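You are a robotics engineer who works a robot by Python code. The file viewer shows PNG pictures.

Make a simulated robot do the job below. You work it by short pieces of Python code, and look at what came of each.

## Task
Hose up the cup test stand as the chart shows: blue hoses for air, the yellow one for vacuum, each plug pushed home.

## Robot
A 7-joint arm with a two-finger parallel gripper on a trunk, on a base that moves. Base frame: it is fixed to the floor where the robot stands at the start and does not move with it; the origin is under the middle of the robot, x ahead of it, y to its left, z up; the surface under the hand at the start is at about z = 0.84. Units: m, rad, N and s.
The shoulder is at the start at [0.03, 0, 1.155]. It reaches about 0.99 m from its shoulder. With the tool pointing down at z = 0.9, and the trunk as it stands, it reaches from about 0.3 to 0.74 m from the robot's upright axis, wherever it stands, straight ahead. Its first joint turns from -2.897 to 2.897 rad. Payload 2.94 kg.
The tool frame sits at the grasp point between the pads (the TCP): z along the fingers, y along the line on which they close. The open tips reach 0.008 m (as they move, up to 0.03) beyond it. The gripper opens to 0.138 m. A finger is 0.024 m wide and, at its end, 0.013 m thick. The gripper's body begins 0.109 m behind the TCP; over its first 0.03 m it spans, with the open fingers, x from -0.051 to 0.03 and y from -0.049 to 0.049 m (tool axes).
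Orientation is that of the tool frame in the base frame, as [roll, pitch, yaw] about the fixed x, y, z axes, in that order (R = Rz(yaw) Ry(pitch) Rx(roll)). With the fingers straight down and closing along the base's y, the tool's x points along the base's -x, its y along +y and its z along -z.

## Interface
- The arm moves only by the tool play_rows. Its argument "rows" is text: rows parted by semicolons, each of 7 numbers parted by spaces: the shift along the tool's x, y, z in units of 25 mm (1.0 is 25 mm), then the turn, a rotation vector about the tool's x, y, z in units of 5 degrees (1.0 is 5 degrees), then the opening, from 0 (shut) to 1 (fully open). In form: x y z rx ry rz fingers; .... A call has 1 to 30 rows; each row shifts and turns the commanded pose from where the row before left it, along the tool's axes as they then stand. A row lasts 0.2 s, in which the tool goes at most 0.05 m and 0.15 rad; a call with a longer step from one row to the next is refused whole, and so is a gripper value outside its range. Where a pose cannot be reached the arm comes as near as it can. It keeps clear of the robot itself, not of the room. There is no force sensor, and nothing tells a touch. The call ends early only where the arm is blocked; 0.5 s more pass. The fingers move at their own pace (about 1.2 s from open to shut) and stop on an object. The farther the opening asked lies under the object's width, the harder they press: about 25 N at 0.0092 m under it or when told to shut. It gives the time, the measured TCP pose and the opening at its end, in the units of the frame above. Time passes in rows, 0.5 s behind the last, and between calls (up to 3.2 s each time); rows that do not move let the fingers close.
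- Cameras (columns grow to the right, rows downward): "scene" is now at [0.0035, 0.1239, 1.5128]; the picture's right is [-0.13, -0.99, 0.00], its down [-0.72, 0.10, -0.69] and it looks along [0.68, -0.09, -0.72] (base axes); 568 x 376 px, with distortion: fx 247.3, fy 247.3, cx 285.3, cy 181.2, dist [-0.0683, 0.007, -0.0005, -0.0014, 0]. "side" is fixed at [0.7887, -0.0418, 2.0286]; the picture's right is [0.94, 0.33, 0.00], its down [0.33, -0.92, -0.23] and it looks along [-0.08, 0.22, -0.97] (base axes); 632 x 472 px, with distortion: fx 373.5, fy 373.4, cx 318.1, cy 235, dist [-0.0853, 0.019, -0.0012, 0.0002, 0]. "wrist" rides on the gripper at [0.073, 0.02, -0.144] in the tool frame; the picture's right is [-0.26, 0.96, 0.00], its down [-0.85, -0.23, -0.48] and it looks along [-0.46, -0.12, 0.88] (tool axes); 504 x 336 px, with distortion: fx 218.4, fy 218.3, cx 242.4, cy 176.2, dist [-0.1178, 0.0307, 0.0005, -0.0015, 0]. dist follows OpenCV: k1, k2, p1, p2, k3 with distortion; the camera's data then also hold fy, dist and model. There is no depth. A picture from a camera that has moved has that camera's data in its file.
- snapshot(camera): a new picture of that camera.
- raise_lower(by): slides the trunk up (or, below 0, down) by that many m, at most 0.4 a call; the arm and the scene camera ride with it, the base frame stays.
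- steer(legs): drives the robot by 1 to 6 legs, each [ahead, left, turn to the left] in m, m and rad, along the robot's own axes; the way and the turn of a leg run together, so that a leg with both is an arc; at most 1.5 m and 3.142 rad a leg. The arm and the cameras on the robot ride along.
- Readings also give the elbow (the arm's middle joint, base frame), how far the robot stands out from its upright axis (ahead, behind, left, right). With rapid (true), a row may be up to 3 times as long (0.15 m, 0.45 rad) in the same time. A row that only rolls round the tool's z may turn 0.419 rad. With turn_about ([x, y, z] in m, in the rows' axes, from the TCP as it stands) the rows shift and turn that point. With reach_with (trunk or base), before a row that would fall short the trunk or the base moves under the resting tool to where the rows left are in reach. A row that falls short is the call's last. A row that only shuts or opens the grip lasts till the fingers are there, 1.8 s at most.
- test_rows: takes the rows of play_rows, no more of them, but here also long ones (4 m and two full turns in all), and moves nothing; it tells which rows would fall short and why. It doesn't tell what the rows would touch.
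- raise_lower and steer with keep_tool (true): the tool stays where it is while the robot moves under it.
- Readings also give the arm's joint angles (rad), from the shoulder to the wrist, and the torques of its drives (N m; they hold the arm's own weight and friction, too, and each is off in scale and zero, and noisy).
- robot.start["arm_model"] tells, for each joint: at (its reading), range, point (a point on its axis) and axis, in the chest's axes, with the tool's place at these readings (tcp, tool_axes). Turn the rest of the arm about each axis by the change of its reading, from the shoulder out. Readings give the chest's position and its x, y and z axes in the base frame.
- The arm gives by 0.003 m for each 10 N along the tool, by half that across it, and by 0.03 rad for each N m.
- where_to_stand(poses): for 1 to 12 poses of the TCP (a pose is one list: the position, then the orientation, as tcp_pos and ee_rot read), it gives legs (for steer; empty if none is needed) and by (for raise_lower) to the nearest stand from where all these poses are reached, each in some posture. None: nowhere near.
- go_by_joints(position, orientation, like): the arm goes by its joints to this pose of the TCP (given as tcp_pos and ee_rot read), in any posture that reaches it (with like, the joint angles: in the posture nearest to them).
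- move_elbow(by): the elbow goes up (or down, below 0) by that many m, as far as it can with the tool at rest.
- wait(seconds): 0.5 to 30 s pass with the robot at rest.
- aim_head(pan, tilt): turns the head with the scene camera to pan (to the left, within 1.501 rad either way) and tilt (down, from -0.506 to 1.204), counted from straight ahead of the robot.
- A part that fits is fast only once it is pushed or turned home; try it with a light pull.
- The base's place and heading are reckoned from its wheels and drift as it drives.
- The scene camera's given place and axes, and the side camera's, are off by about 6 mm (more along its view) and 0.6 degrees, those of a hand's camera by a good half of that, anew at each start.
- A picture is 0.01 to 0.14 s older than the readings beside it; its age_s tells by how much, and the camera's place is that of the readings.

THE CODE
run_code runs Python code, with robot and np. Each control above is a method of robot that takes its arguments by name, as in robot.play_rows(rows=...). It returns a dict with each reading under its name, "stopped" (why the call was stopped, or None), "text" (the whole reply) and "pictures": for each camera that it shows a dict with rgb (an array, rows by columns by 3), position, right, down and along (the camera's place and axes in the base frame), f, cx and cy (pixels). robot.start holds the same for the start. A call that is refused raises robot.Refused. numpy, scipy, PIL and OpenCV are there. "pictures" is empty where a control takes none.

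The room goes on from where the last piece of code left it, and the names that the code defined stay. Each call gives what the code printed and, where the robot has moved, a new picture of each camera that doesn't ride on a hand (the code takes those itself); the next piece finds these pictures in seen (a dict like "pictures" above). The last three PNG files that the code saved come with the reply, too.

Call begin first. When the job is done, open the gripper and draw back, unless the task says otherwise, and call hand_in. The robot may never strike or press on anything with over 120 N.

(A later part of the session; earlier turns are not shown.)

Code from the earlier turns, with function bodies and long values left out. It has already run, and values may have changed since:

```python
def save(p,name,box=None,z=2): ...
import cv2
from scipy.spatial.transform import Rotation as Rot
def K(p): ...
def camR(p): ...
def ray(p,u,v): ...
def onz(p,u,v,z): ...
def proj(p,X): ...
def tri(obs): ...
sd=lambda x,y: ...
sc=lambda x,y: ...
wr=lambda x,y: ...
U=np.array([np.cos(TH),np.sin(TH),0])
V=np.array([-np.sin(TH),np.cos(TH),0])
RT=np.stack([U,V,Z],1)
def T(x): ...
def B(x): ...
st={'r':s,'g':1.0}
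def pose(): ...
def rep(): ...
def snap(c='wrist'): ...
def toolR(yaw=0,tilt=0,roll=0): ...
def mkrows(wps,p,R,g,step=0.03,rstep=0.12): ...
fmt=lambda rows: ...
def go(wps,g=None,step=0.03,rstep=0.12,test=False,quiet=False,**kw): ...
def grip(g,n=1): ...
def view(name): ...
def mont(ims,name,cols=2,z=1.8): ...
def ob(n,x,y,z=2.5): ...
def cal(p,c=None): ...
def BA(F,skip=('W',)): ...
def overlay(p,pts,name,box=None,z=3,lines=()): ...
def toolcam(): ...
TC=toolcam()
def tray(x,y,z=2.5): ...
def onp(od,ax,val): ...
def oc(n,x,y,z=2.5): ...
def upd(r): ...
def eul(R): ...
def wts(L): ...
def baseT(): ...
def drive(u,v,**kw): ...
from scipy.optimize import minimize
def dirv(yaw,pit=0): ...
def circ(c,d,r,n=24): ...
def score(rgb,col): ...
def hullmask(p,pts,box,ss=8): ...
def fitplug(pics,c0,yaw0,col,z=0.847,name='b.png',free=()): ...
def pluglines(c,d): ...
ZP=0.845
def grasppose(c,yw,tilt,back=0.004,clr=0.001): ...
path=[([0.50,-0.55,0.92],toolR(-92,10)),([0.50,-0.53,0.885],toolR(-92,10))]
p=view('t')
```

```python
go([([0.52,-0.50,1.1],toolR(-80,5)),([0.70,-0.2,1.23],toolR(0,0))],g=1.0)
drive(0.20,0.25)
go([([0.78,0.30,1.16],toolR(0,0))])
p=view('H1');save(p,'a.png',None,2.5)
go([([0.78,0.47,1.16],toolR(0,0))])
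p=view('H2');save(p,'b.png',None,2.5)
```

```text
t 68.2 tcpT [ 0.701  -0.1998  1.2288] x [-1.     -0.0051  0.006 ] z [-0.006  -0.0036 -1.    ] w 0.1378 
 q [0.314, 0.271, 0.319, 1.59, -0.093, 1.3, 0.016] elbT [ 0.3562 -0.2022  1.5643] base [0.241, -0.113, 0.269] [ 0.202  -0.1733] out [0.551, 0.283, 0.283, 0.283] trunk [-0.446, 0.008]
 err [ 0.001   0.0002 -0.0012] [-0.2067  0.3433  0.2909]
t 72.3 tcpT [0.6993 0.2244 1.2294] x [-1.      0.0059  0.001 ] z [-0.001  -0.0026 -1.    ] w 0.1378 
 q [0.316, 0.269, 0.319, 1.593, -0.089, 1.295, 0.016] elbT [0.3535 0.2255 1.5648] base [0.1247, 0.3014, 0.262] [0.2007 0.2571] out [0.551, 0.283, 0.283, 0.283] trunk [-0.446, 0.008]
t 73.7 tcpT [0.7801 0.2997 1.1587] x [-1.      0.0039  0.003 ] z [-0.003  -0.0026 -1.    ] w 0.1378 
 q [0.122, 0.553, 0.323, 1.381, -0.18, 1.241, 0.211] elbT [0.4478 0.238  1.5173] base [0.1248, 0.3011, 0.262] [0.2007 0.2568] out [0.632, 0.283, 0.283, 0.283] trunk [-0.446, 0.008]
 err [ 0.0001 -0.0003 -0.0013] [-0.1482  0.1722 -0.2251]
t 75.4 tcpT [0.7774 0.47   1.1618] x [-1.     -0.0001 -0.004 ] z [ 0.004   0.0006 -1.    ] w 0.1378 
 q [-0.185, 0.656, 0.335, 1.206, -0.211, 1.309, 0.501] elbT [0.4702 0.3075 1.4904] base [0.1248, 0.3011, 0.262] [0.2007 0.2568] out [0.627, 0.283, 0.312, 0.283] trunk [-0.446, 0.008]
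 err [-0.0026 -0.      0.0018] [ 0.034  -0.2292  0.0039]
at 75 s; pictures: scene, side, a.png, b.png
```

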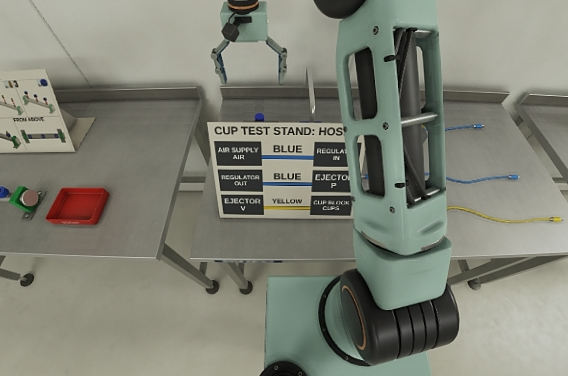

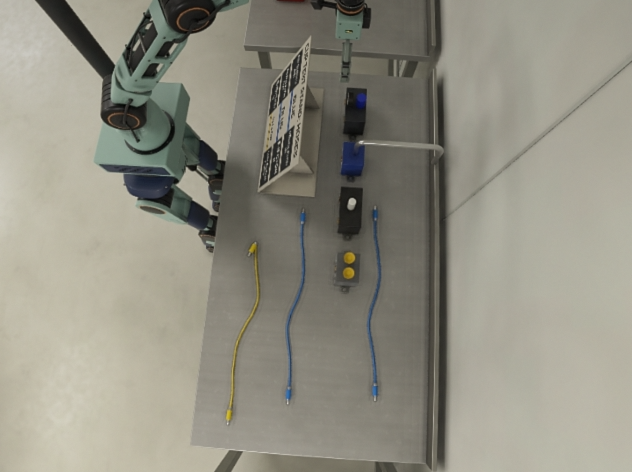

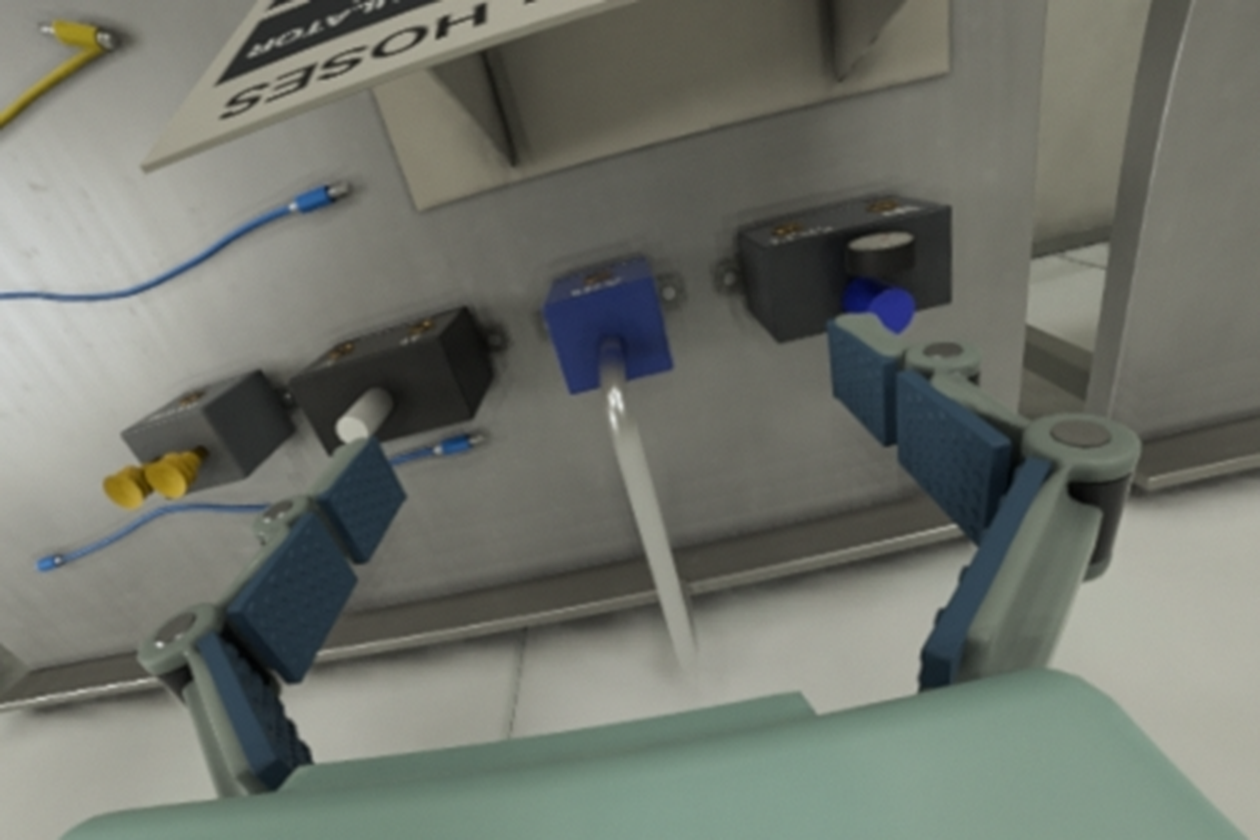

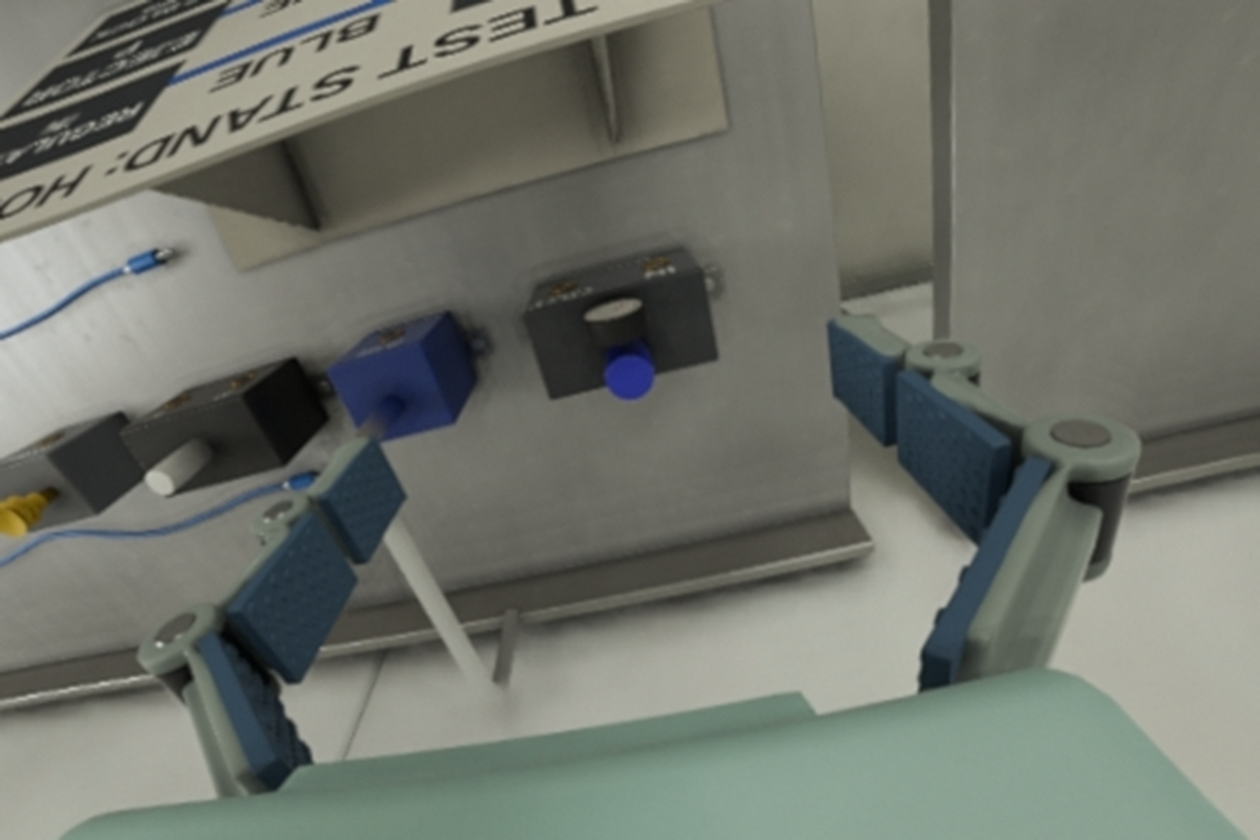

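```python
F2={'AIR':[('H1',597,279),('H2',390,339)],'OUT':[('H1',785,231),('H2',562,289)],'IN':[('H1',884,206),('H2',656,263)],
'P':[('H1',421,328),('H2',243,381)],'V':[('H1',342,350),('H2',177,404)],
'basec':[('H1',420,211),('H2',240,270)],'basecL':[('H1',950,71),('H2',727,131)],'guss':[('H1',515,165),('H2',317,230)],'gussL':[('H1',841,80),('H2',617,142)],
'gauge':[('H1',881,240),('H2',613,310)],'knob':[('H1',892,311),('H2',630,376)],'regTL':[('H1',951,206),('H2',706,276)],'regTR':[('H1',750,244),('H2',527,313)],
'sil':[('H1',352,427),('H2',161,480)],'pipebase':[('H1',610,345),('H2',392,408)],'pipeend':[('H1',688,660),('H2',494,688)],'tip':[('H1',351,187),('H2',175,253)]}
for k,v in F2.items():
    X,e=tri([oc(*o) for o in v]);print(k,T(X),e)
for z in (1.10,1.105,1.11): print(T(onz(*oc('H1',146,171),z)),T(onz(*oc('H1',640,0),z)),T(onz(*oc('H2',0,243),z)),T(onz(*oc('H2',715,0),z)))
o,d=ray(*oc('H1',615,398));print('pipe bend',[T(o+d*t) for t in (0.28,0.3,0.32)])
```

```text
AIR [0.7946 0.2908 0.8825] [0.0006, 0.0006]
OUT [0.7954 0.4351 0.879 ] [0.0001, 0.0001]
IN [0.794  0.5091 0.8832] [0.0001, 0.0001]
P [0.7942 0.1437 0.8753] [0.0, 0.0]
V [0.793  0.075  0.8813] [0.0016, 0.0016]
basec [0.7105 0.1649 0.8337] [0.0008, 0.0008]
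basecL [0.7173 0.5856 0.842 ] [0.0013, 0.0013]
guss [0.7007 0.2513 0.8408] [0.0, 0.0]
gussL [0.7051 0.5031 0.8408] [0.0008, 0.0008]
gauge [0.7999 0.4726 0.9564] [0.0006, 0.0006]
knob [0.843  0.4727 0.9666] [0.0002, 0.0002]
regTL [0.7998 0.5384 0.9222] [0.0031, 0.0031]
regTR [0.7996 0.4057 0.8915] [0.0035, 0.0035]
sil [0.828  0.1053 0.9671] [0.0004, 0.0004]
pipebase [0.8342 0.2902 0.9276] [0.002, 0.002]
pipeend [1.0898 0.2875 0.9926] [0.0014, 0.0014]
tip [0.6786 0.1218 0.8419] [0.0007, 0.0007]
[0.6687 0.1655 1.1   ] [0.6717 0.3418 1.1   ] [0.6718 0.2653 1.1   ] [0.6748 0.5348 1.1   ]
[0.6698 0.1694 1.105 ] [0.6726 0.3412 1.105 ] [0.6727 0.271  1.105 ] [0.6756 0.5337 1.105 ]
[0.6708 0.1733 1.11  ] [0.6736 0.3406 1.11  ] [0.6736 0.2766 1.11  ] [0.6765 0.5325 1.11  ]
pipe bend [array([0.8226, 0.2944, 1.0421]), array([0.8306, 0.2926, 1.0238]), array([0.8386, 0.2908, 1.0056])]
at 75 s; pictures: none, as the robot has not moved
```

```python
go(([0.76,0.40,1.16],toolR(0,0)),quiet=True)
def gray(p): return cv2.cvtColor(p['rgb'],cv2.COLOR_RGB2GRAY).astype(np.float32)[20:120,120:380]
ref=None
for i in range(7):
    if i in (0,1): r=upd(robot.wait(seconds=0.5))
    elif i<5: r=upd(robot.play_rows(rows='0 0 0 0 0 0 1'))
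    else: r=upd(robot.play_rows(rows='0 0.4 0 0 0 0 1; 0 -0.4 0 0 0 0 1'))
    p=snap();g_=gray(p)
    if ref is None: ref=g_
    M=np.eye(2,3,dtype=np.float32);_,M=cv2.findTransformECC(ref,g_,M,cv2.MOTION_TRANSLATION)
    print(i,T(r['tcp_pos']),r['ee_rot'],T(p['position']),M[:,2],r['joint angles'])
```

```text
0 [0.76   0.3999 1.1592] [3.135, -0.002, -2.869] [0.6883 0.4181 1.3035] [-0. -0.] [-0.051, 0.545, 0.328, 1.396, -0.173, 1.229, 0.382]
1 [0.76   0.3999 1.1591] [3.135, -0.002, -2.869] [0.6883 0.4181 1.3035] [-0.0528 -0.0143] [-0.051, 0.545, 0.328, 1.396, -0.173, 1.229, 0.382]
2 [0.76   0.3999 1.1591] [3.135, -0.002, -2.869] [0.6882 0.4181 1.3034] [-0.0531  0.0038] [-0.051, 0.545, 0.328, 1.396, -0.173, 1.229, 0.382]
3 [0.76   0.3999 1.1591] [3.135, -0.002, -2.869] [0.6882 0.4181 1.3034] [-0.0566  0.0159] [-0.051, 0.545, 0.328, 1.396, -0.173, 1.229, 0.382]
4 [0.76   0.3999 1.1592] [3.135, -0.002, -2.869] [0.6882 0.4181 1.3035] [-0.0395  0.0257] [-0.051, 0.545, 0.328, 1.396, -0.173, 1.229, 0.382]
5 [0.76   0.4004 1.159 ] [3.135, -0.002, -2.869] [0.6882 0.4185 1.3033] [-0.4626  0.1091] [-0.052, 0.545, 0.326, 1.398, -0.171, 1.229, 0.382]
6 [0.7609 0.4003 1.1597] [3.135, -0.002, -2.869] [0.6882 0.4185 1.3033] [-0.4917  0.2125] [-0.052, 0.545, 0.326, 1.398, -0.171, 1.229, 0.382]
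at 80 s; pictures: scene, side
```

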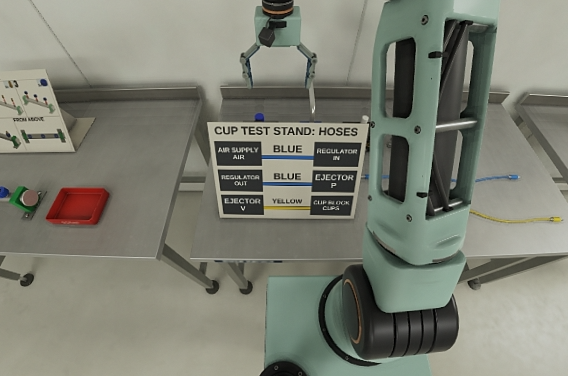

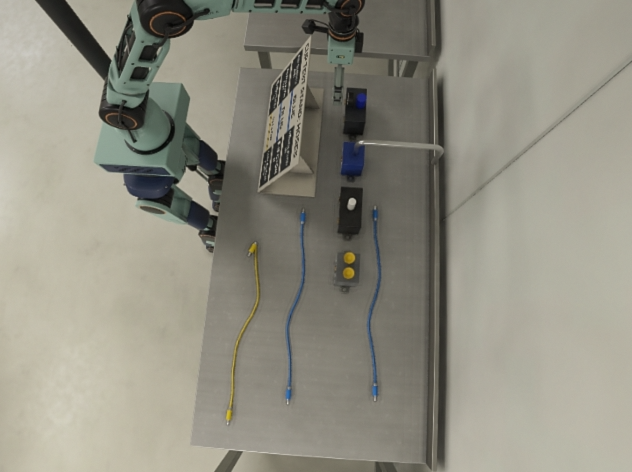

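```python
def boxpts(lo,hi,s=0.008):
    ax=[np.linspace(a,b,max(2,int(np.ceil((b-a)/s))+1)) for a,b in zip(lo,hi)]
    g=np.stack(np.meshgrid(*ax,indexing='ij'),-1).reshape(-1,3)
    return g[(np.isclose(g,lo)|np.isclose(g,hi)).any(1)]
def handpts(w):
    h=w/2;tipz=0.029 if w<0.06 else 0.029-(w-0.06)*0.26;o=tipz-0.029;P={}
    f=np.r_[boxpts([-.012,h,-.005+o],[.012,h+.013,tipz]),boxpts([-.015,h,-.02+o],[.015,h+.021,.0+o]),boxpts([-.016,h,-.062+o],[.016,h+.03,-.03+o])]
    f=np.r_[f,np.concatenate([[[x,(h+.028)*(1-t)+.045*t,(-.06+o)*(1-t)-.109*t] for x in (-.015,0,.015)] for t in np.linspace(0,1,7)])]
    P['fing']=np.r_[f,f*[1,-1,1]]
    P['body']=boxpts([-.031,-.049,-.175],[.031,.049,-.105]);P['box']=boxpts([-.053,-.022,-.17],[-.03,.022,-.107])
    cb=boxpts([-.014,-.014,-.025],[.014,.014,0.001],0.007)@camR(TC).T+[0.073,0.02,-0.144]
    P['cam']=np.r_[cb,[[x,x*.27,-.183] for x in np.linspace(.04,.085,5)]]
    t=np.linspace(0,2*np.pi,20)
    P['wrist']=np.concatenate([np.c_[r*np.cos(t),r*np.sin(t),0*t+z_] for z_,r in [(-.18,.036),(-.2,.04),(-.22,.045),(-.24,.045),(-.26,.052),(-.28,.052),(-.3,.048)]])
    return P
def dbox(X,lo,hi):
    q=np.maximum(np.array(lo)-X,X-np.array(hi));return np.linalg.norm(np.maximum(q,0),axis=1)+np.minimum(q.max(1),0)
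def dcap(X,a,b,r):
    a=np.array(a);b=np.array(b);t=np.clip((X-a)@(b-a)/((b-a)@(b-a)),0,1);return np.linalg.norm(X-a-np.outer(t,b-a),axis=1)-r
def dchart(X):
    a=np.array([0.523,0,0.843]);e=np.array([0.154,0,0.26]);L=np.linalg.norm(e);e/=L;n=np.array([e[2],0,-e[0]])
    Y=np.c_[(X-a)@e,X[:,1],(X-a)@n];return dbox(Y,[0,0.163,-0.007],[L+0.003,0.592,0])
def dguss(X,v):
    a=np.array([0.706,0,0.843]);e=np.array([0.63-0.706,0,1.02-0.843]);e/=np.linalg.norm(e);n=np.array([e[2],0,-e[0]])
    d1=(X-a)@n;d2=np.abs(X[:,1]-v)-0.003;d3=0.523+(X[:,2]-0.843)*0.592-X[:,0]
    q=np.c_[d1,d2,d3*0.86];return np.linalg.norm(np.maximum(q,0),axis=1)+np.minimum(q.max(1),0)
OB={'chart':dchart,'gR':lambda X:dguss(X,.251),'gL':lambda X:dguss(X,.503),
'cupb':lambda X:dbox(X,[.793,-.123,.8],[.862,-.034,.927]),'cups':lambda X:dbox(X,[.808,-.12,.8],[.847,-.037,.978]),
'ej':lambda X:dbox(X,[.793,.047,.8],[.862,.177,.927]),'sil':lambda X:dcap(X,[.828,.108,.9],[.828,.108,.965],.012),
'air':lambda X:dbox(X,[.794,.252,.8],[.863,.33,.927]),'pipe':lambda X:np.minimum(dcap(X,[.83,.291,.9],[.83,.291,1.015],.008),dcap(X,[.83,.291,1.015],[1.1,.29,1.015],.008)),
'reg':lambda X:dbox(X,[.795,.405,.8],[.864,.54,.927]),'gauge':lambda X:dbox(X,[.797,.45,.9],[.858,.495,.975]),'table':lambda X:X[:,2]-0.84}
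def clear(pT,R,w=0.015,top=3):
    out=[]
    for hn,Pp in handpts(w).items():
        X=np.array(pT)+Pp@(RT.T@R).T
        for on,fn in OB.items(): out.append((round(float(fn(X).min()),4),hn,on))
    return sorted(out)[:top]
from scipy.spatial.transform import Slerp
def pathclear(wps,w=0.015,start=True):
    p,R=pose();prev=(T(p),R) if start else wps[0]
    for a,b in wps:
        sl=Slerp([0,1],Rot.from_matrix([prev[1],b]));best={}
        for t in np.linspace(0,1,11):
            for d,hn,on in clear(np.array(prev[0])*(1-t)+np.array(a)*t,sl(t).as_matrix(),w,6):
                best[(hn,on)]=min(best.get((hn,on),9),d)
        print(np.round(a,3),sorted([(d,)+k for k,d in best.items()])[:4]);prev=(a,b)
GZ=0.022
def at(pt,R): return (np.array(pt)-T(R@[0,0,GZ]),R)   # pose whose plug-grip point is at pt
print('lean of body (v) for roll +30:',T(-toolR(0,0,30)[:,2]))
for roll in (0,-20,-30,20,30):
    for n,v in (('IN',.509),('OUT',.435),('AIR',.291),('P',.148)):
        print(roll,n,clear(*at([.7555,v,.883],toolR(0,0,roll)),top=2),clear(*at([.775,v,.883],toolR(0,0,roll)),top=3))
```

```text
lean of body (v) for roll +30: [0.    0.5   0.866]
0 IN [(0.0012, 'cam', 'chart'), (0.0245, 'fing', 'reg')] [(0.005, 'fing', 'reg'), (0.006, 'fing', 'gauge'), (0.018, 'cam', 'chart')]
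0 OUT [(0.0012, 'cam', 'chart'), (0.0245, 'fing', 'reg')] [(0.005, 'fing', 'reg'), (0.006, 'fing', 'gauge'), (0.018, 'cam', 'chart')]
0 AIR [(0.0012, 'cam', 'chart'), (0.0135, 'box', 'pipe')] [(-0.006, 'box', 'pipe'), (0.004, 'fing', 'air'), (0.0163, 'body', 'pipe')]
0 P [(0.0021, 'cam', 'chart'), (0.0225, 'fing', 'ej')] [(0.003, 'fing', 'ej'), (0.0182, 'cam', 'chart'), (0.0251, 'fing', 'sil')]
-20 IN [(0.0044, 'cam', 'chart'), (0.0225, 'box', 'gauge')] [(0.004, 'fing', 'reg'), (0.006, 'fing', 'gauge'), (0.0205, 'body', 'gauge')]
-20 OUT [(0.0044, 'cam', 'chart'), (0.0236, 'fing', 'reg')] [(0.0044, 'fing', 'reg'), (0.006, 'fing', 'gauge'), (0.0211, 'cam', 'chart')]
-20 AIR [(0.0044, 'cam', 'chart'), (0.0225, 'fing', 'air')] [(0.003, 'fing', 'air'), (0.0155, 'box', 'pipe'), (0.0165, 'body', 'pipe')]
-20 P [(0.0215, 'fing', 'ej'), (0.0294, 'fing', 'table')] [(0.002, 'fing', 'ej'), (0.025, 'fing', 'sil'), (0.0263, 'box', 'sil')]
-30 IN [(0.0096, 'cam', 'chart'), (0.02, 'box', 'gauge')] [(0.004, 'fing', 'reg'), (0.006, 'fing', 'gauge'), (0.0179, 'body', 'gauge')]
-30 OUT [(0.0096, 'cam', 'chart'), (0.0236, 'fing', 'reg')] [(0.0047, 'fing', 'reg'), (0.0071, 'fing', 'gauge'), (0.0181, 'body', 'pipe')]
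-30 AIR [(0.0096, 'cam', 'chart'), (0.0225, 'fing', 'air')] [(0.003, 'fing', 'air'), (0.024, 'body', 'pipe'), (0.0264, 'cam', 'chart')]
-30 P [(0.0215, 'fing', 'ej'), (0.0267, 'fing', 'table')] [(0.002, 'fing', 'ej'), (0.025, 'fing', 'sil'), (0.026, 'box', 'sil')]
20 IN [(0.009, 'cam', 'chart'), (0.0235, 'fing', 'reg')] [(0.0041, 'fing', 'reg'), (0.006, 'fing', 'gauge'), (0.0258, 'cam', 'chart')]
20 OUT [(0.009, 'cam', 'chart'), (0.0222, 'box', 'gauge')] [(0.004, 'fing', 'reg'), (0.006, 'fing', 'gauge'), (0.0201, 'body', 'gauge')]
20 AIR [(0.009, 'cam', 'chart'), (0.0225, 'fing', 'air')] [(0.003, 'fing', 'air'), (0.0155, 'box', 'pipe'), (0.0165, 'body', 'pipe')]
20 P [(0.009, 'cam', 'chart'), (0.0216, 'fing', 'ej')] [(0.003, 'fing', 'ej'), (0.0258, 'cam', 'chart'), (0.0294, 'fing', 'table')]
30 IN [(0.0235, 'fing', 'reg'), (0.025, 'cam', 'chart')] [(0.0043, 'fing', 'reg'), (0.007, 'fing', 'gauge'), (0.0267, 'fing', 'table')]
30 OUT [(0.0168, 'cam', 'chart'), (0.0194, 'box', 'gauge')] [(0.004, 'fing', 'reg'), (0.006, 'fing', 'gauge'), (0.0175, 'body', 'gauge')]
30 AIR [(0.0168, 'cam', 'chart'), (0.0225, 'fing', 'air')] [(0.003, 'fing', 'air'), (0.024, 'body', 'pipe'), (0.0267, 'fing', 'table')]
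30 P [(0.0168, 'cam', 'chart'), (0.0218, 'fing', 'ej')] [(0.003, 'fing', 'ej'), (0.0178, 'body', 'pipe'), (0.0267, 'fing', 'table')]
at 80 s; pictures: none, as the robot has not moved
```

```python
def armclear():
    p,R=pose();wc=T(p+R@[0,0,-0.272]);e=T(st['r']['elbow'])
    X=np.linspace(wc,e,40);return round(float(dchart(X).min()-0.05),3)
def rel(d=(0,0,0),rv=(0,0,0),step=0.004,g=None,about=(0,0,0),Rn=None,hold=0):
    # relative move of the commanded pose: d in table axes, rv (deg, table axes) about the tool point 'about'
    R=pose()[1] if Rn is None else Rn
    R2=Rot.from_rotvec(B(np.radians(rv))).as_matrix()@R;ab=np.array(about,float)
    if g is not None: st['g']=g
    rows=mkrows([(B(d)+R@ab-R2@ab,R2)],np.zeros(3),R,st['g'],step,0.06)+[[0,0,0,0,0,0,st['g']]]*hold
    for i in range(0,len(rows),30): r=upd(robot.play_rows(rows=fmt(rows[i:i+30])))
    return r
path=[([0.73,0.05,1.17],toolR(45,0)),([0.69,0.05,1.05],toolR(90,0)),([0.678,0.075,0.92],toolR(90,0))]
pathclear(path,0.045);go(path,test=True)
go(path,g=0.3);print('arm',armclear())
p=view('B1');save(p,'a.png',None,2)
c,yw=fitplug([p],[0.6785,0.090],90,'b',z=ZP)
```

```text
[0.73 0.05 1.17] [(0.0455, 'fing', 'chart'), (0.1232, 'fing', 'pipe'), (0.1286, 'fing', 'gR'), (0.1584, 'fing', 'gauge')]
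[0.69 0.05 1.05] [(0.0768, 'box', 'chart'), (0.0815, 'fing', 'chart'), (0.094, 'body', 'chart'), (0.1135, 'fing', 'sil')]
[0.678 0.075 0.92 ] [(0.035, 'box', 'chart'), (0.0498, 'wrist', 'chart'), (0.051, 'fing', 'table'), (0.057, 'body', 'chart')]
every row is in reach
t 85.3 tcpT [0.679  0.074  0.9209] x [-0.0007 -1.      0.003 ] z [ 0.0006 -0.003  -1.    ] w 0.0412 
 q [0.679, 0.78, 0.393, 1.836, -0.487, 0.621, -1.566] elbT [0.4509 0.0908 1.4604] base [0.1248, 0.3011, 0.262] [0.2007 0.2568] out [0.529, 0.283, 0.283, 0.283] trunk [-0.446, 0.008]
 err [ 0.001  -0.001   0.0009] [-0.1719 -0.0339 -0.0418]
arm 0.072
plug [0.6757 0.0905 0.845 ] yaw 91.0 pitch 0.0 cost 118.5
at 85 s; pictures: scene, side, a.png, b.png
```

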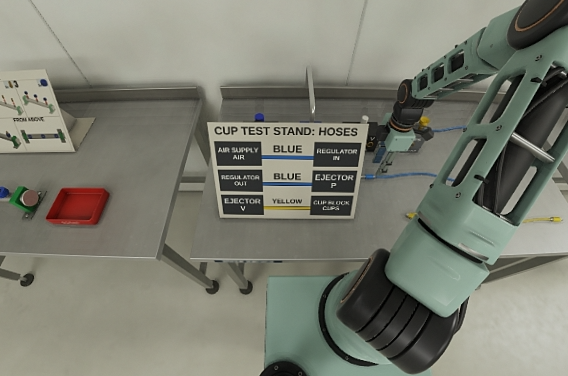

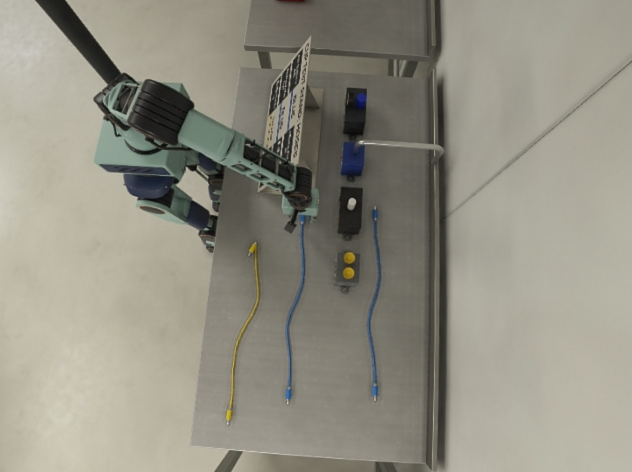

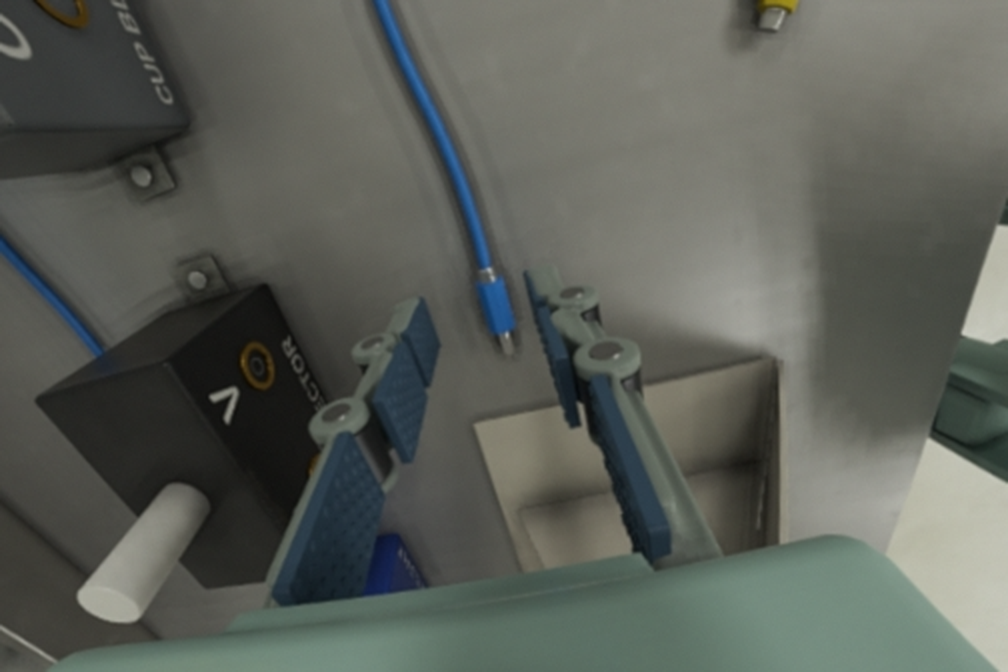

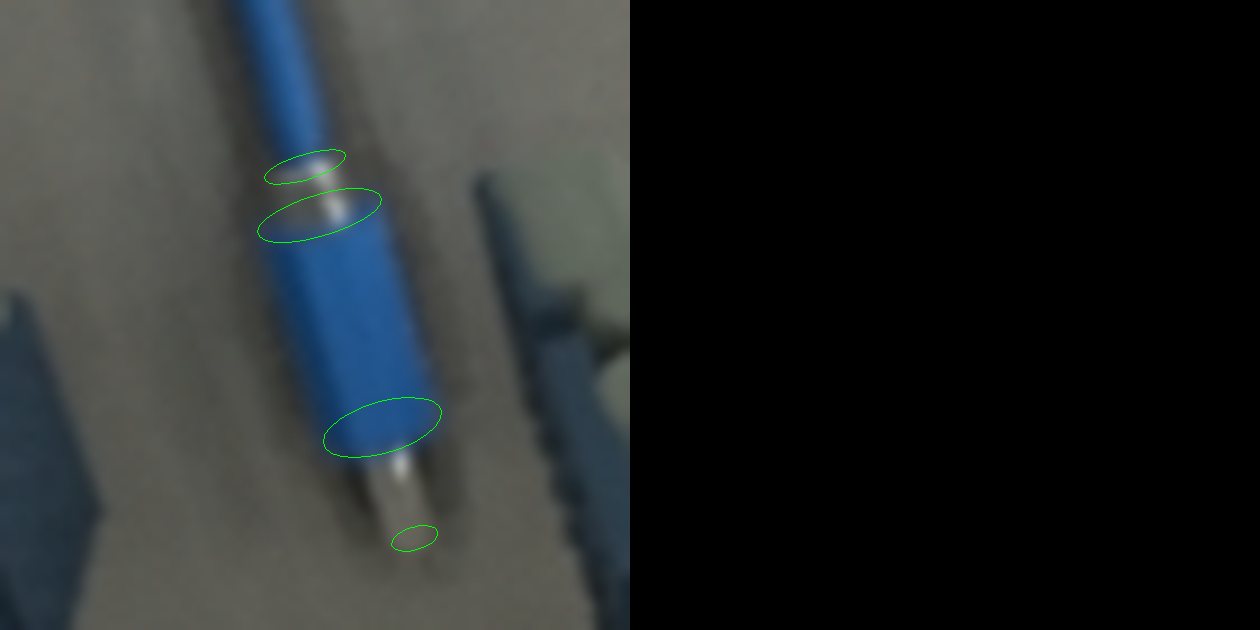

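```python
g,Rg=grasppose(c+[0,0.0005,0],yw,0,back=0.0045,clr=0.0015)
go((g+[0,0,0.015],Rg),g=0.25,quiet=True)
e=g-T(pose()[0]);rel(e,step=0.006);rep()
p1=view('t1');c1,y1=fitplug([p1],c,yw,'b',z=0.846)
grip(0);r=upd(robot.wait(seconds=0.5));rep()
p2=view('t2')
def inhand(p,x=-0.0045,z=0.0235,pit=0,y=0,box=(205,125,285,205),zz=8,extra=()):
    q=dict(TC);q['rgb']=p['rgb'];d=np.array([-np.cos(np.radians(pit)),0,-np.sin(np.radians(pit))])
    return np.array(overlay(q,[],None,box,zz,pluglines(np.array([x,y,z]),d)+list(extra)))
mont([inhand(p1),inhand(p2)],'a.png',2,1)
```

```text
t 87.0 tcpT [0.676  0.0874 0.8701] x [ 0.0173 -0.9998  0.003 ] z [-0.0015 -0.003  -1.    ] w 0.0342 
 q [0.613, 0.873, 0.333, 1.841, -0.539, 0.517, -1.51] elbT [0.4769 0.092  1.434 ] base [0.1248, 0.3011, 0.262] [0.2007 0.2568] out [0.526, 0.283, 0.283, 0.283] trunk [-0.446, 0.008]
plug [0.6762 0.0888 0.846 ] yaw 90.2 pitch 0.0 cost 134.0
width 0.0137
t 88.3 tcpT [0.6758 0.0874 0.8702] x [ 0.0253 -0.9997  0.002 ] z [-0.0005 -0.002  -1.    ] w 0.0137 
 q [0.614, 0.873, 0.335, 1.841, -0.541, 0.518, -1.517] elbT [0.4788 0.0901 1.4315] base [0.1248, 0.3011, 0.262] [0.2007 0.2568] out [0.526, 0.283, 0.283, 0.283] trunk [-0.446, 0.008]
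at 88 s; pictures: scene, side, b.png, a.png
```

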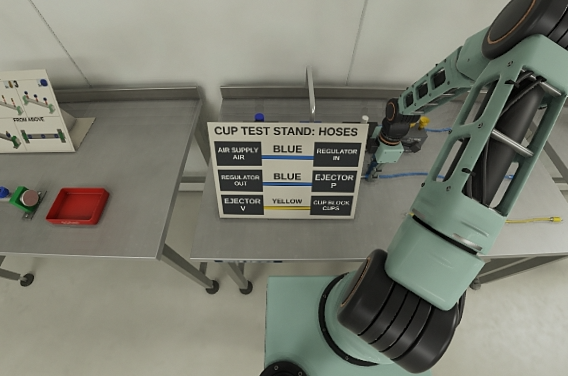

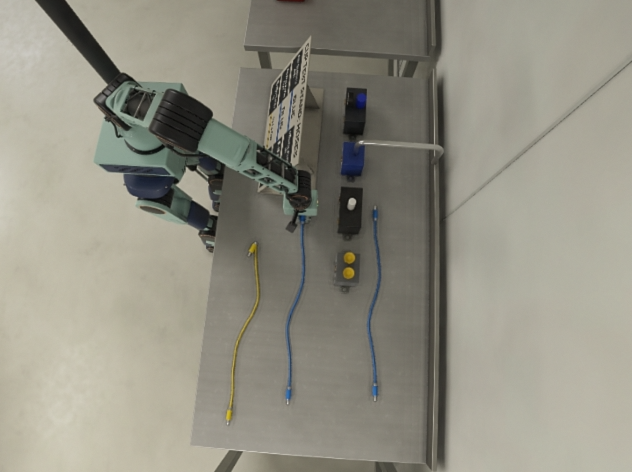

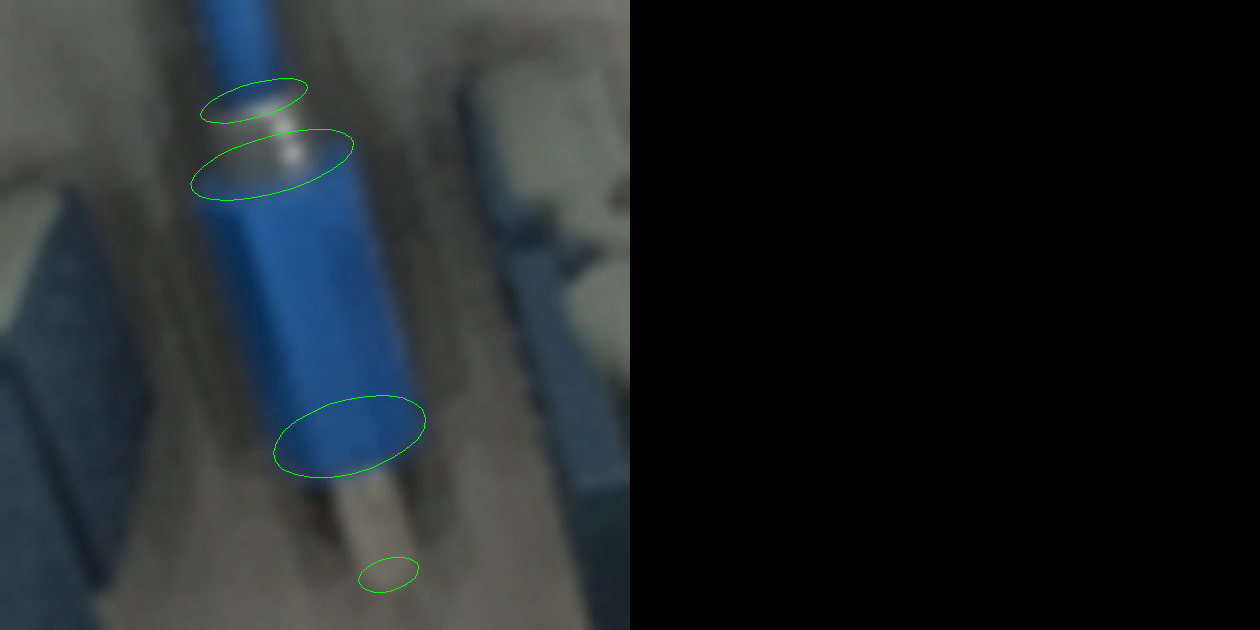

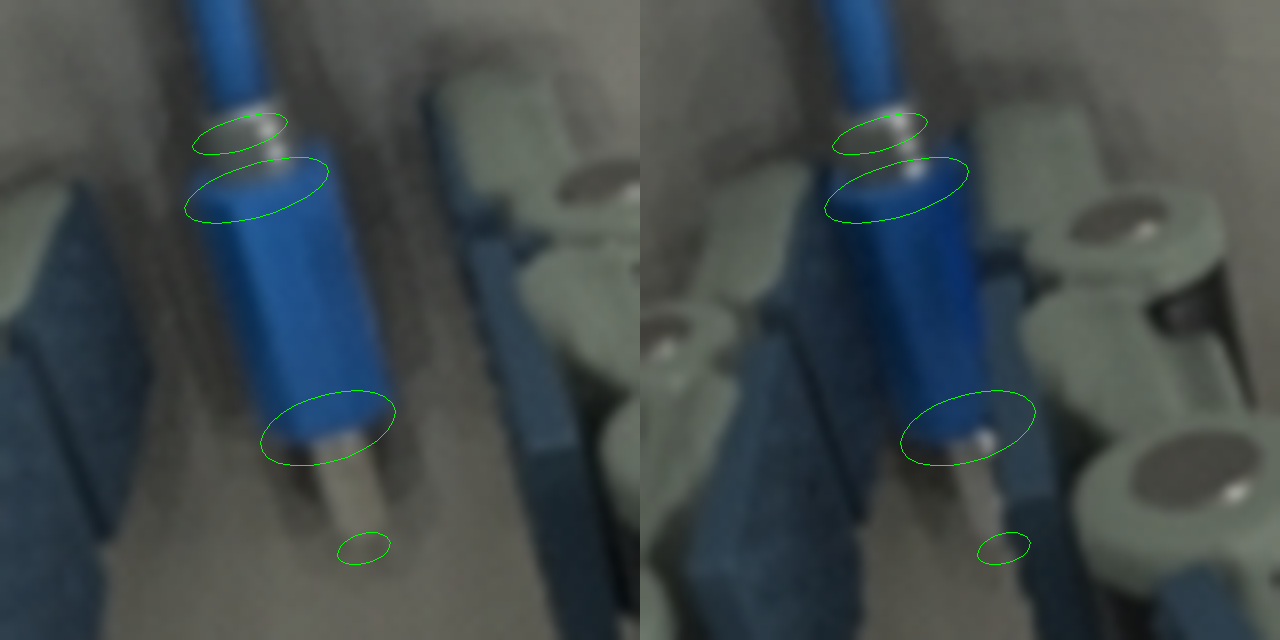

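```python
grip(0.22);rel([0,-0.0032,0]);grip(0);r=upd(robot.wait(seconds=0.5));rep()
p2=view('t2')
rel([0,0,0.035],step=0.01);p3=view('t3');rep()
mont([inhand(p2,x=-0.005),inhand(p3,x=-0.005)],'a.png',2,1)
path=[at([.735,.11,.89],toolR(80,0)),at([.745,.16,.89],toolR(45,15)),at([.752,.22,.888],toolR(20,25)),at([.752,.40,.885],toolR(15,28)),at([.752,.47,.884],toolR(0,30)),at([.752,.509,.883],toolR(0,30))]
path=[at([.735,.11,.89],toolR(80,0,0)),at([.745,.16,.89],toolR(45,0,10)),at([.752,.22,.888],toolR(30,0,22)),at([.752,.40,.885],toolR(25,0,28)),at([.752,.46,.884],toolR(0,0,30)),at([.752,.509,.883],toolR(0,0,30))]
pathclear(path);go(path,test=True)
```

```text
width 0.0296
width 0.0141
t 90.7 tcpT [0.6762 0.0843 0.8698] x [ 0.0253 -0.9997  0.002 ] z [-0.0005 -0.002  -1.    ] w 0.0141 
 q [0.621, 0.876, 0.337, 1.838, -0.541, 0.52, -1.524] elbT [0.4777 0.0911 1.4316] base [0.1248, 0.3011, 0.262] [0.2007 0.2568] out [0.526, 0.283, 0.283, 0.283] trunk [-0.446, 0.008]
t 92.0 tcpT [0.6761 0.085  0.9054] x [ 0.0253 -0.9997  0.002 ] z [-0.0005 -0.002  -1.    ] w 0.0141 
 q [0.653, 0.799, 0.379, 1.857, -0.508, 0.583, -1.55] elbT [0.4582 0.092  1.4528] base [0.1248, 0.3011, 0.262] [0.2007 0.2568] out [0.527, 0.283, 0.283, 0.283] trunk [-0.446, 0.008]
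[0.735 0.11  0.912] [(0.0194, 'box', 'chart'), (0.0231, 'body', 'chart'), (0.0237, 'fing', 'ej'), (0.0309, 'wrist', 'chart')]
[0.742 0.163 0.912] [(0.0004, 'wrist', 'chart'), (0.0023, 'body', 'chart'), (0.0032, 'cam', 'chart'), (0.0202, 'fing', 'ej')]
[0.748 0.227 0.908] [(-0.0034, 'cam', 'chart'), (-0.0022, 'wrist', 'chart'), (0.0035, 'body', 'chart'), (0.0049, 'cam', 'gR')]
[0.748 0.409 0.904] [(-0.0035, 'cam', 'chart'), (-0.0034, 'wrist', 'chart'), (0.0062, 'cam', 'gR'), (0.016, 'body', 'chart')]
[0.752 0.471 0.903] [(-0.0035, 'cam', 'chart'), (-0.003, 'wrist', 'chart'), (0.0011, 'cam', 'gL'), (0.0238, 'box', 'gauge')]
[0.752 0.52  0.902] [(0.0133, 'cam', 'chart'), (0.0267, 'fing', 'table'), (0.027, 'fing', 'reg'), (0.029, 'fing', 'gauge')]
every row is in reach
at 92 s; pictures: scene, side, a.png
```

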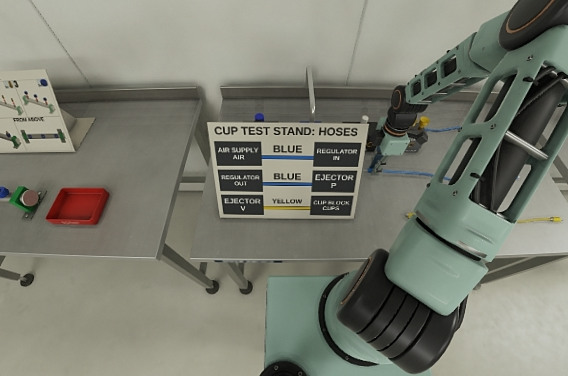

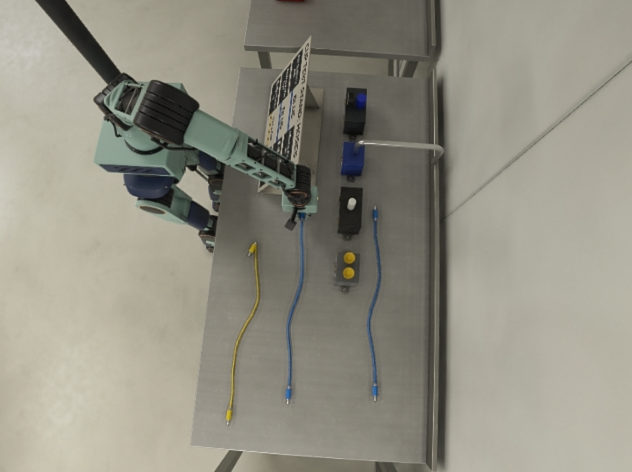

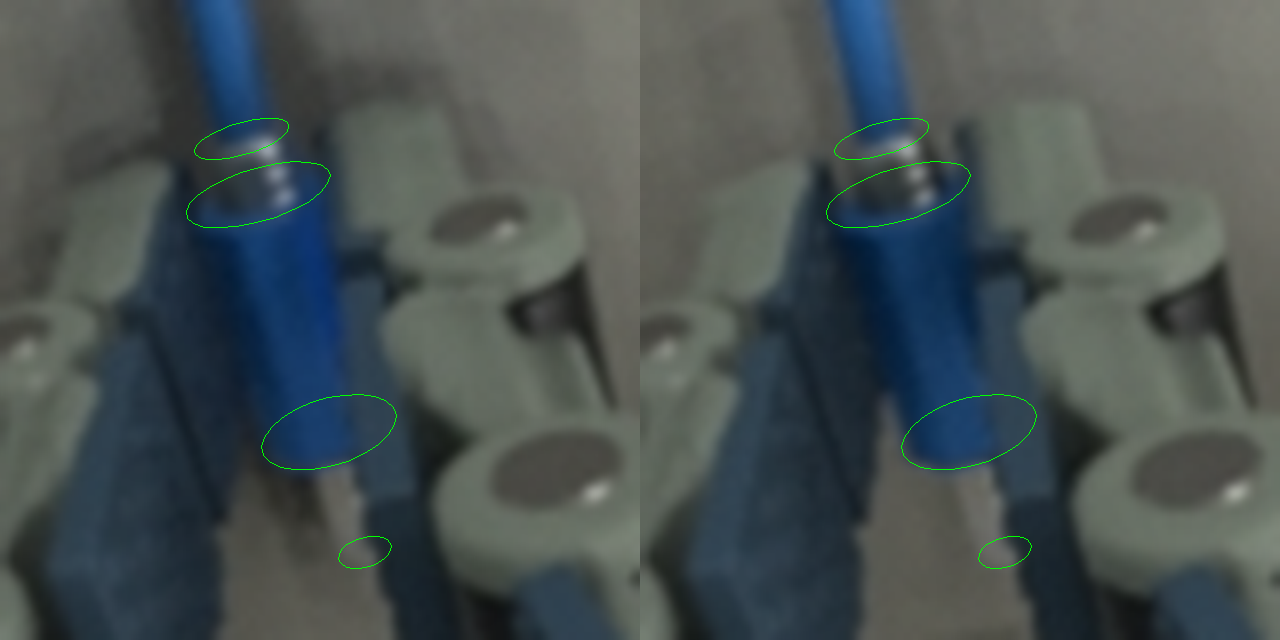

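```python
def R2(yaw,lean): return Rot.from_rotvec(-U*np.radians(lean)).as_matrix()@toolR(yaw)
print(T(-R2(0,30)[:,2]))
GZ=0.0235
path=[at([.742,.09,.895],R2(90,0)),at([.748,.20,.895],R2(80,0)),at([.748,.36,.895],R2(75,5)),at([.752,.42,.888],R2(45,22)),at([.754,.46,.883],R2(15,30)),at([.754,.48,.883],R2(0,32)),at([.753,.509,.883],R2(0,32))]
pathclear(path);go(path,test=True)
```

```text
[-0.     0.5    0.866]
[0.742 0.09  0.918] [(0.0225, 'fing', 'ej'), (0.0244, 'box', 'chart'), (0.0364, 'fing', 'table'), (0.0365, 'fing', 'sil')]
[0.748 0.2   0.918] [(0.0167, 'fing', 'ej'), (0.0196, 'body', 'chart'), (0.0306, 'wrist', 'chart'), (0.0354, 'fing', 'sil')]
[0.748 0.362 0.918] [(0.0148, 'fing', 'air'), (0.0171, 'cam', 'chart'), (0.0179, 'body', 'chart'), (0.0198, 'fing', 'ej')]
[0.752 0.429 0.91 ] [(-0.0012, 'cam', 'chart'), (0.0122, 'fing', 'reg'), (0.0136, 'fing', 'gauge'), (0.0172, 'body', 'chart')]
[0.754 0.472 0.903] [(-0.0003, 'cam', 'chart'), (0.01, 'fing', 'gauge'), (0.0122, 'fing', 'reg'), (0.0224, 'box', 'gauge')]
[0.754 0.492 0.903] [(0.0083, 'cam', 'chart'), (0.0178, 'fing', 'gauge'), (0.0191, 'fing', 'reg'), (0.0268, 'fing', 'table')]
[0.753 0.521 0.903] [(0.0166, 'cam', 'chart'), (0.025, 'fing', 'reg'), (0.027, 'fing', 'gauge'), (0.0275, 'fing', 'table')]
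every row is in reach
at 92 s; pictures: scene, side
```

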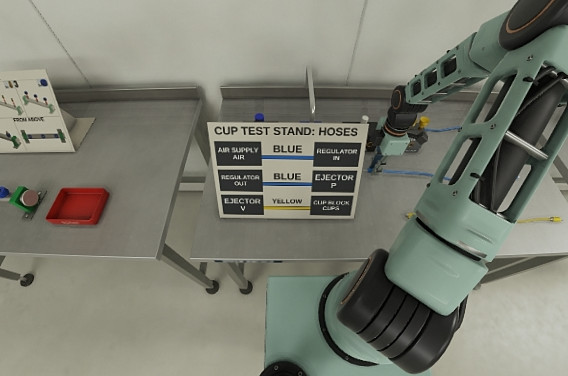

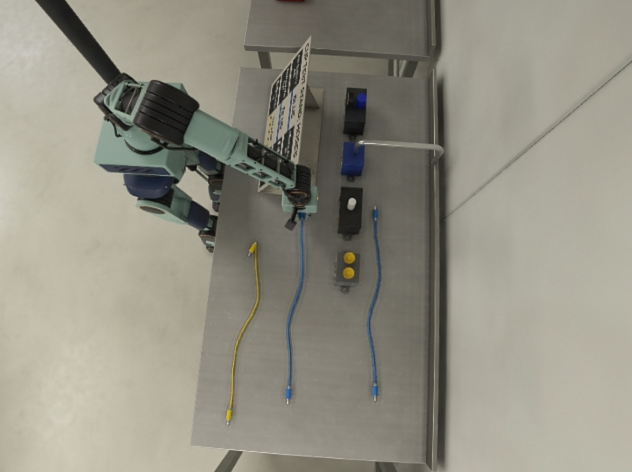

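```python
_hp=handpts
HP={}
def handpts(w):
    if w not in HP:
        P=_hp(w)
        if w<0.02: P['plug']=np.r_[circ(np.array([-0.0355,0,GZ]),np.array([1.,0,0]),0.004,8),circ(np.array([-0.0195,0,GZ]),np.array([1.,0,0]),0.0075,8)]
        HP[w]=P
    return HP[w]
def R3(yaw,lean,tl): return Rot.from_rotvec(V*np.radians(tl)).as_matrix()@R2(yaw,lean)   # tl>0: body leans to the blocks
print(T(-R3(0,0,10)[:,2]))
for yaw,v in ((90,.2),(90,.29),(90,.36),(70,.40),(50,.43),(30,.45),(15,.46),(0,.47)):
    def f(x): return -clear(*at([x[0]/1000,v,max(x[1],870)/1000],R3(yaw,x[2],x[3])),top=1)[0][0]*1000+0.002*x[2]**2*(yaw>20)+0.01*abs(x[2])
    x0=np.array([745,880,30*(yaw<20),5.])
    so=minimize(f,x0,method='Nelder-Mead',options=dict(initial_simplex=np.r_[[x0],x0+np.diag([-6,-6,8,4])],maxfev=150,xatol=.3,fatol=.1));x=so.x
    print(yaw,v,np.round(x,1),clear(*at([x[0]/1000,v,max(x[1],870)/1000],R3(yaw,x[2],x[3]))))
```

```text
[0.1736 0.     0.9848]
90 0.2 [698.1 976.1  -7.   36.5] [(0.0468, 'plug', 'gR'), (0.0474, 'fing', 'gR'), (0.0507, 'fing', 'chart')]
90 0.29 [719.5 906.3 -11.7  11.4] [(0.0301, 'body', 'pipe'), (0.0301, 'fing', 'gR'), (0.0306, 'body', 'chart')]
90 0.36 [717.4 978.6  12.9  38. ] [(0.0672, 'fing', 'chart'), (0.0673, 'fing', 'gauge'), (0.0693, 'body', 'pipe')]
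70 0.4 [729.4 893.6 -28.6   7.3] [(0.0331, 'body', 'chart'), (0.0331, 'fing', 'air'), (0.0333, 'body', 'pipe')]
50 0.43 [730.7 884.2 -35.    7.3] [(0.026, 'cam', 'chart'), (0.026, 'fing', 'reg'), (0.026, 'fing', 'table')]
30 0.45 [697.9 896.6 -28.2  32.5] [(0.028, 'box', 'gauge'), (0.028, 'cam', 'chart'), (0.0283, 'wrist', 'pipe')]
15 0.46 [726.1 976.   84.2  37.8] [(0.035, 'cam', 'chart'), (0.0353, 'fing', 'gauge'), (0.0371, 'fing', 'gL')]
0 0.47 [731.1 893.2  45.8  15.9] [(0.0287, 'fing', 'gL'), (0.0287, 'fing', 'gauge'), (0.0287, 'plug', 'reg')]
at 92 s; pictures: none, as the robot has not moved
```

```python
pathA=[at([.73,.09,.895],R3(90,0,9)),at([.729,.20,.895],R3(90,0,9)),at([.727,.34,.895],R3(90,0,9))]
pathB=[at([.728,.41,.888],R3(60,0,11)),at([.728,.44,.885],R3(30,10,14)),at([.733,.46,.883],R3(0,30,12)),at([.752,.465,.883],R3(0,32,0))]
pathclear(pathA+pathB);go(pathA+pathB,test=True)
go(pathA[:2],step=0.02);print('arm',armclear())
go(pathA[2:],step=0.02);print('arm',armclear())
p=view('t');save(p,'a.png',None,2)
save(snap('side'),'b.png',(200,40,460,340),3)
```

```text
[0.734 0.09  0.918] [(0.0231, 'fing', 'ej'), (0.0247, 'box', 'chart'), (0.0344, 'plug', 'table'), (0.0364, 'fing', 'sil')]
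[0.733 0.2   0.918] [(0.0231, 'fing', 'ej'), (0.0338, 'body', 'chart'), (0.0364, 'fing', 'sil'), (0.0398, 'plug', 'gR')]
[0.731 0.34  0.918] [(0.0206, 'fing', 'gR'), (0.0249, 'fing', 'ej'), (0.0251, 'body', 'pipe'), (0.0251, 'fing', 'air')]
[0.732 0.41  0.911] [(0.0159, 'cam', 'chart'), (0.018, 'fing', 'reg'), (0.0263, 'fing', 'air'), (0.0303, 'body', 'chart')]
[0.734 0.444 0.907] [(0.005, 'cam', 'chart'), (0.018, 'fing', 'reg'), (0.0189, 'box', 'gauge'), (0.0224, 'fing', 'gauge')]
[0.737 0.472 0.903] [(0.0057, 'cam', 'chart'), (0.0167, 'box', 'gauge'), (0.0193, 'fing', 'gauge'), (0.0222, 'fing', 'reg')]
[0.752 0.477 0.903] [(0.0075, 'plug', 'reg'), (0.0148, 'cam', 'chart'), (0.0162, 'plug', 'gauge'), (0.0214, 'box', 'gauge')]
every row is in reach
t 94.3 tcpT [0.7323 0.199  0.92  ] x [-0.0037 -1.     -0.002 ] z [-0.152   0.0025 -0.9884] w 0.0141 
 q [0.377, 0.911, 0.408, 1.574, -0.426, 0.906, -1.368] elbT [0.5157 0.1561 1.4231] base [0.1248, 0.3011, 0.262] [0.2007 0.2568] out [0.623, 0.283, 0.283, 0.283] trunk [-0.446, 0.008]
 err [-0.0004 -0.001   0.0018] [ 0.1141 -0.2573 -0.214 ]
arm 0.076
t 96.4 tcpT [0.7333 0.3407 0.919 ] x [-0.0037 -1.     -0.001 ] z [-0.1638  0.0016 -0.9865] w 0.0141 
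 q [0.14, 0.934, 0.443, 1.55, -0.412, 0.922, -1.124] elbT [0.5378 0.2251 1.4134] base [0.1248, 0.3011, 0.262] [0.2007 0.2568] out [0.629, 0.283, 0.283, 0.283] trunk [-0.446, 0.008]
 err [0.0026 0.0007 0.0008] [ 0.0581  0.4304 -0.2135]
arm 0.078
at 96 s; pictures: scene, side, a.png, b.png
```

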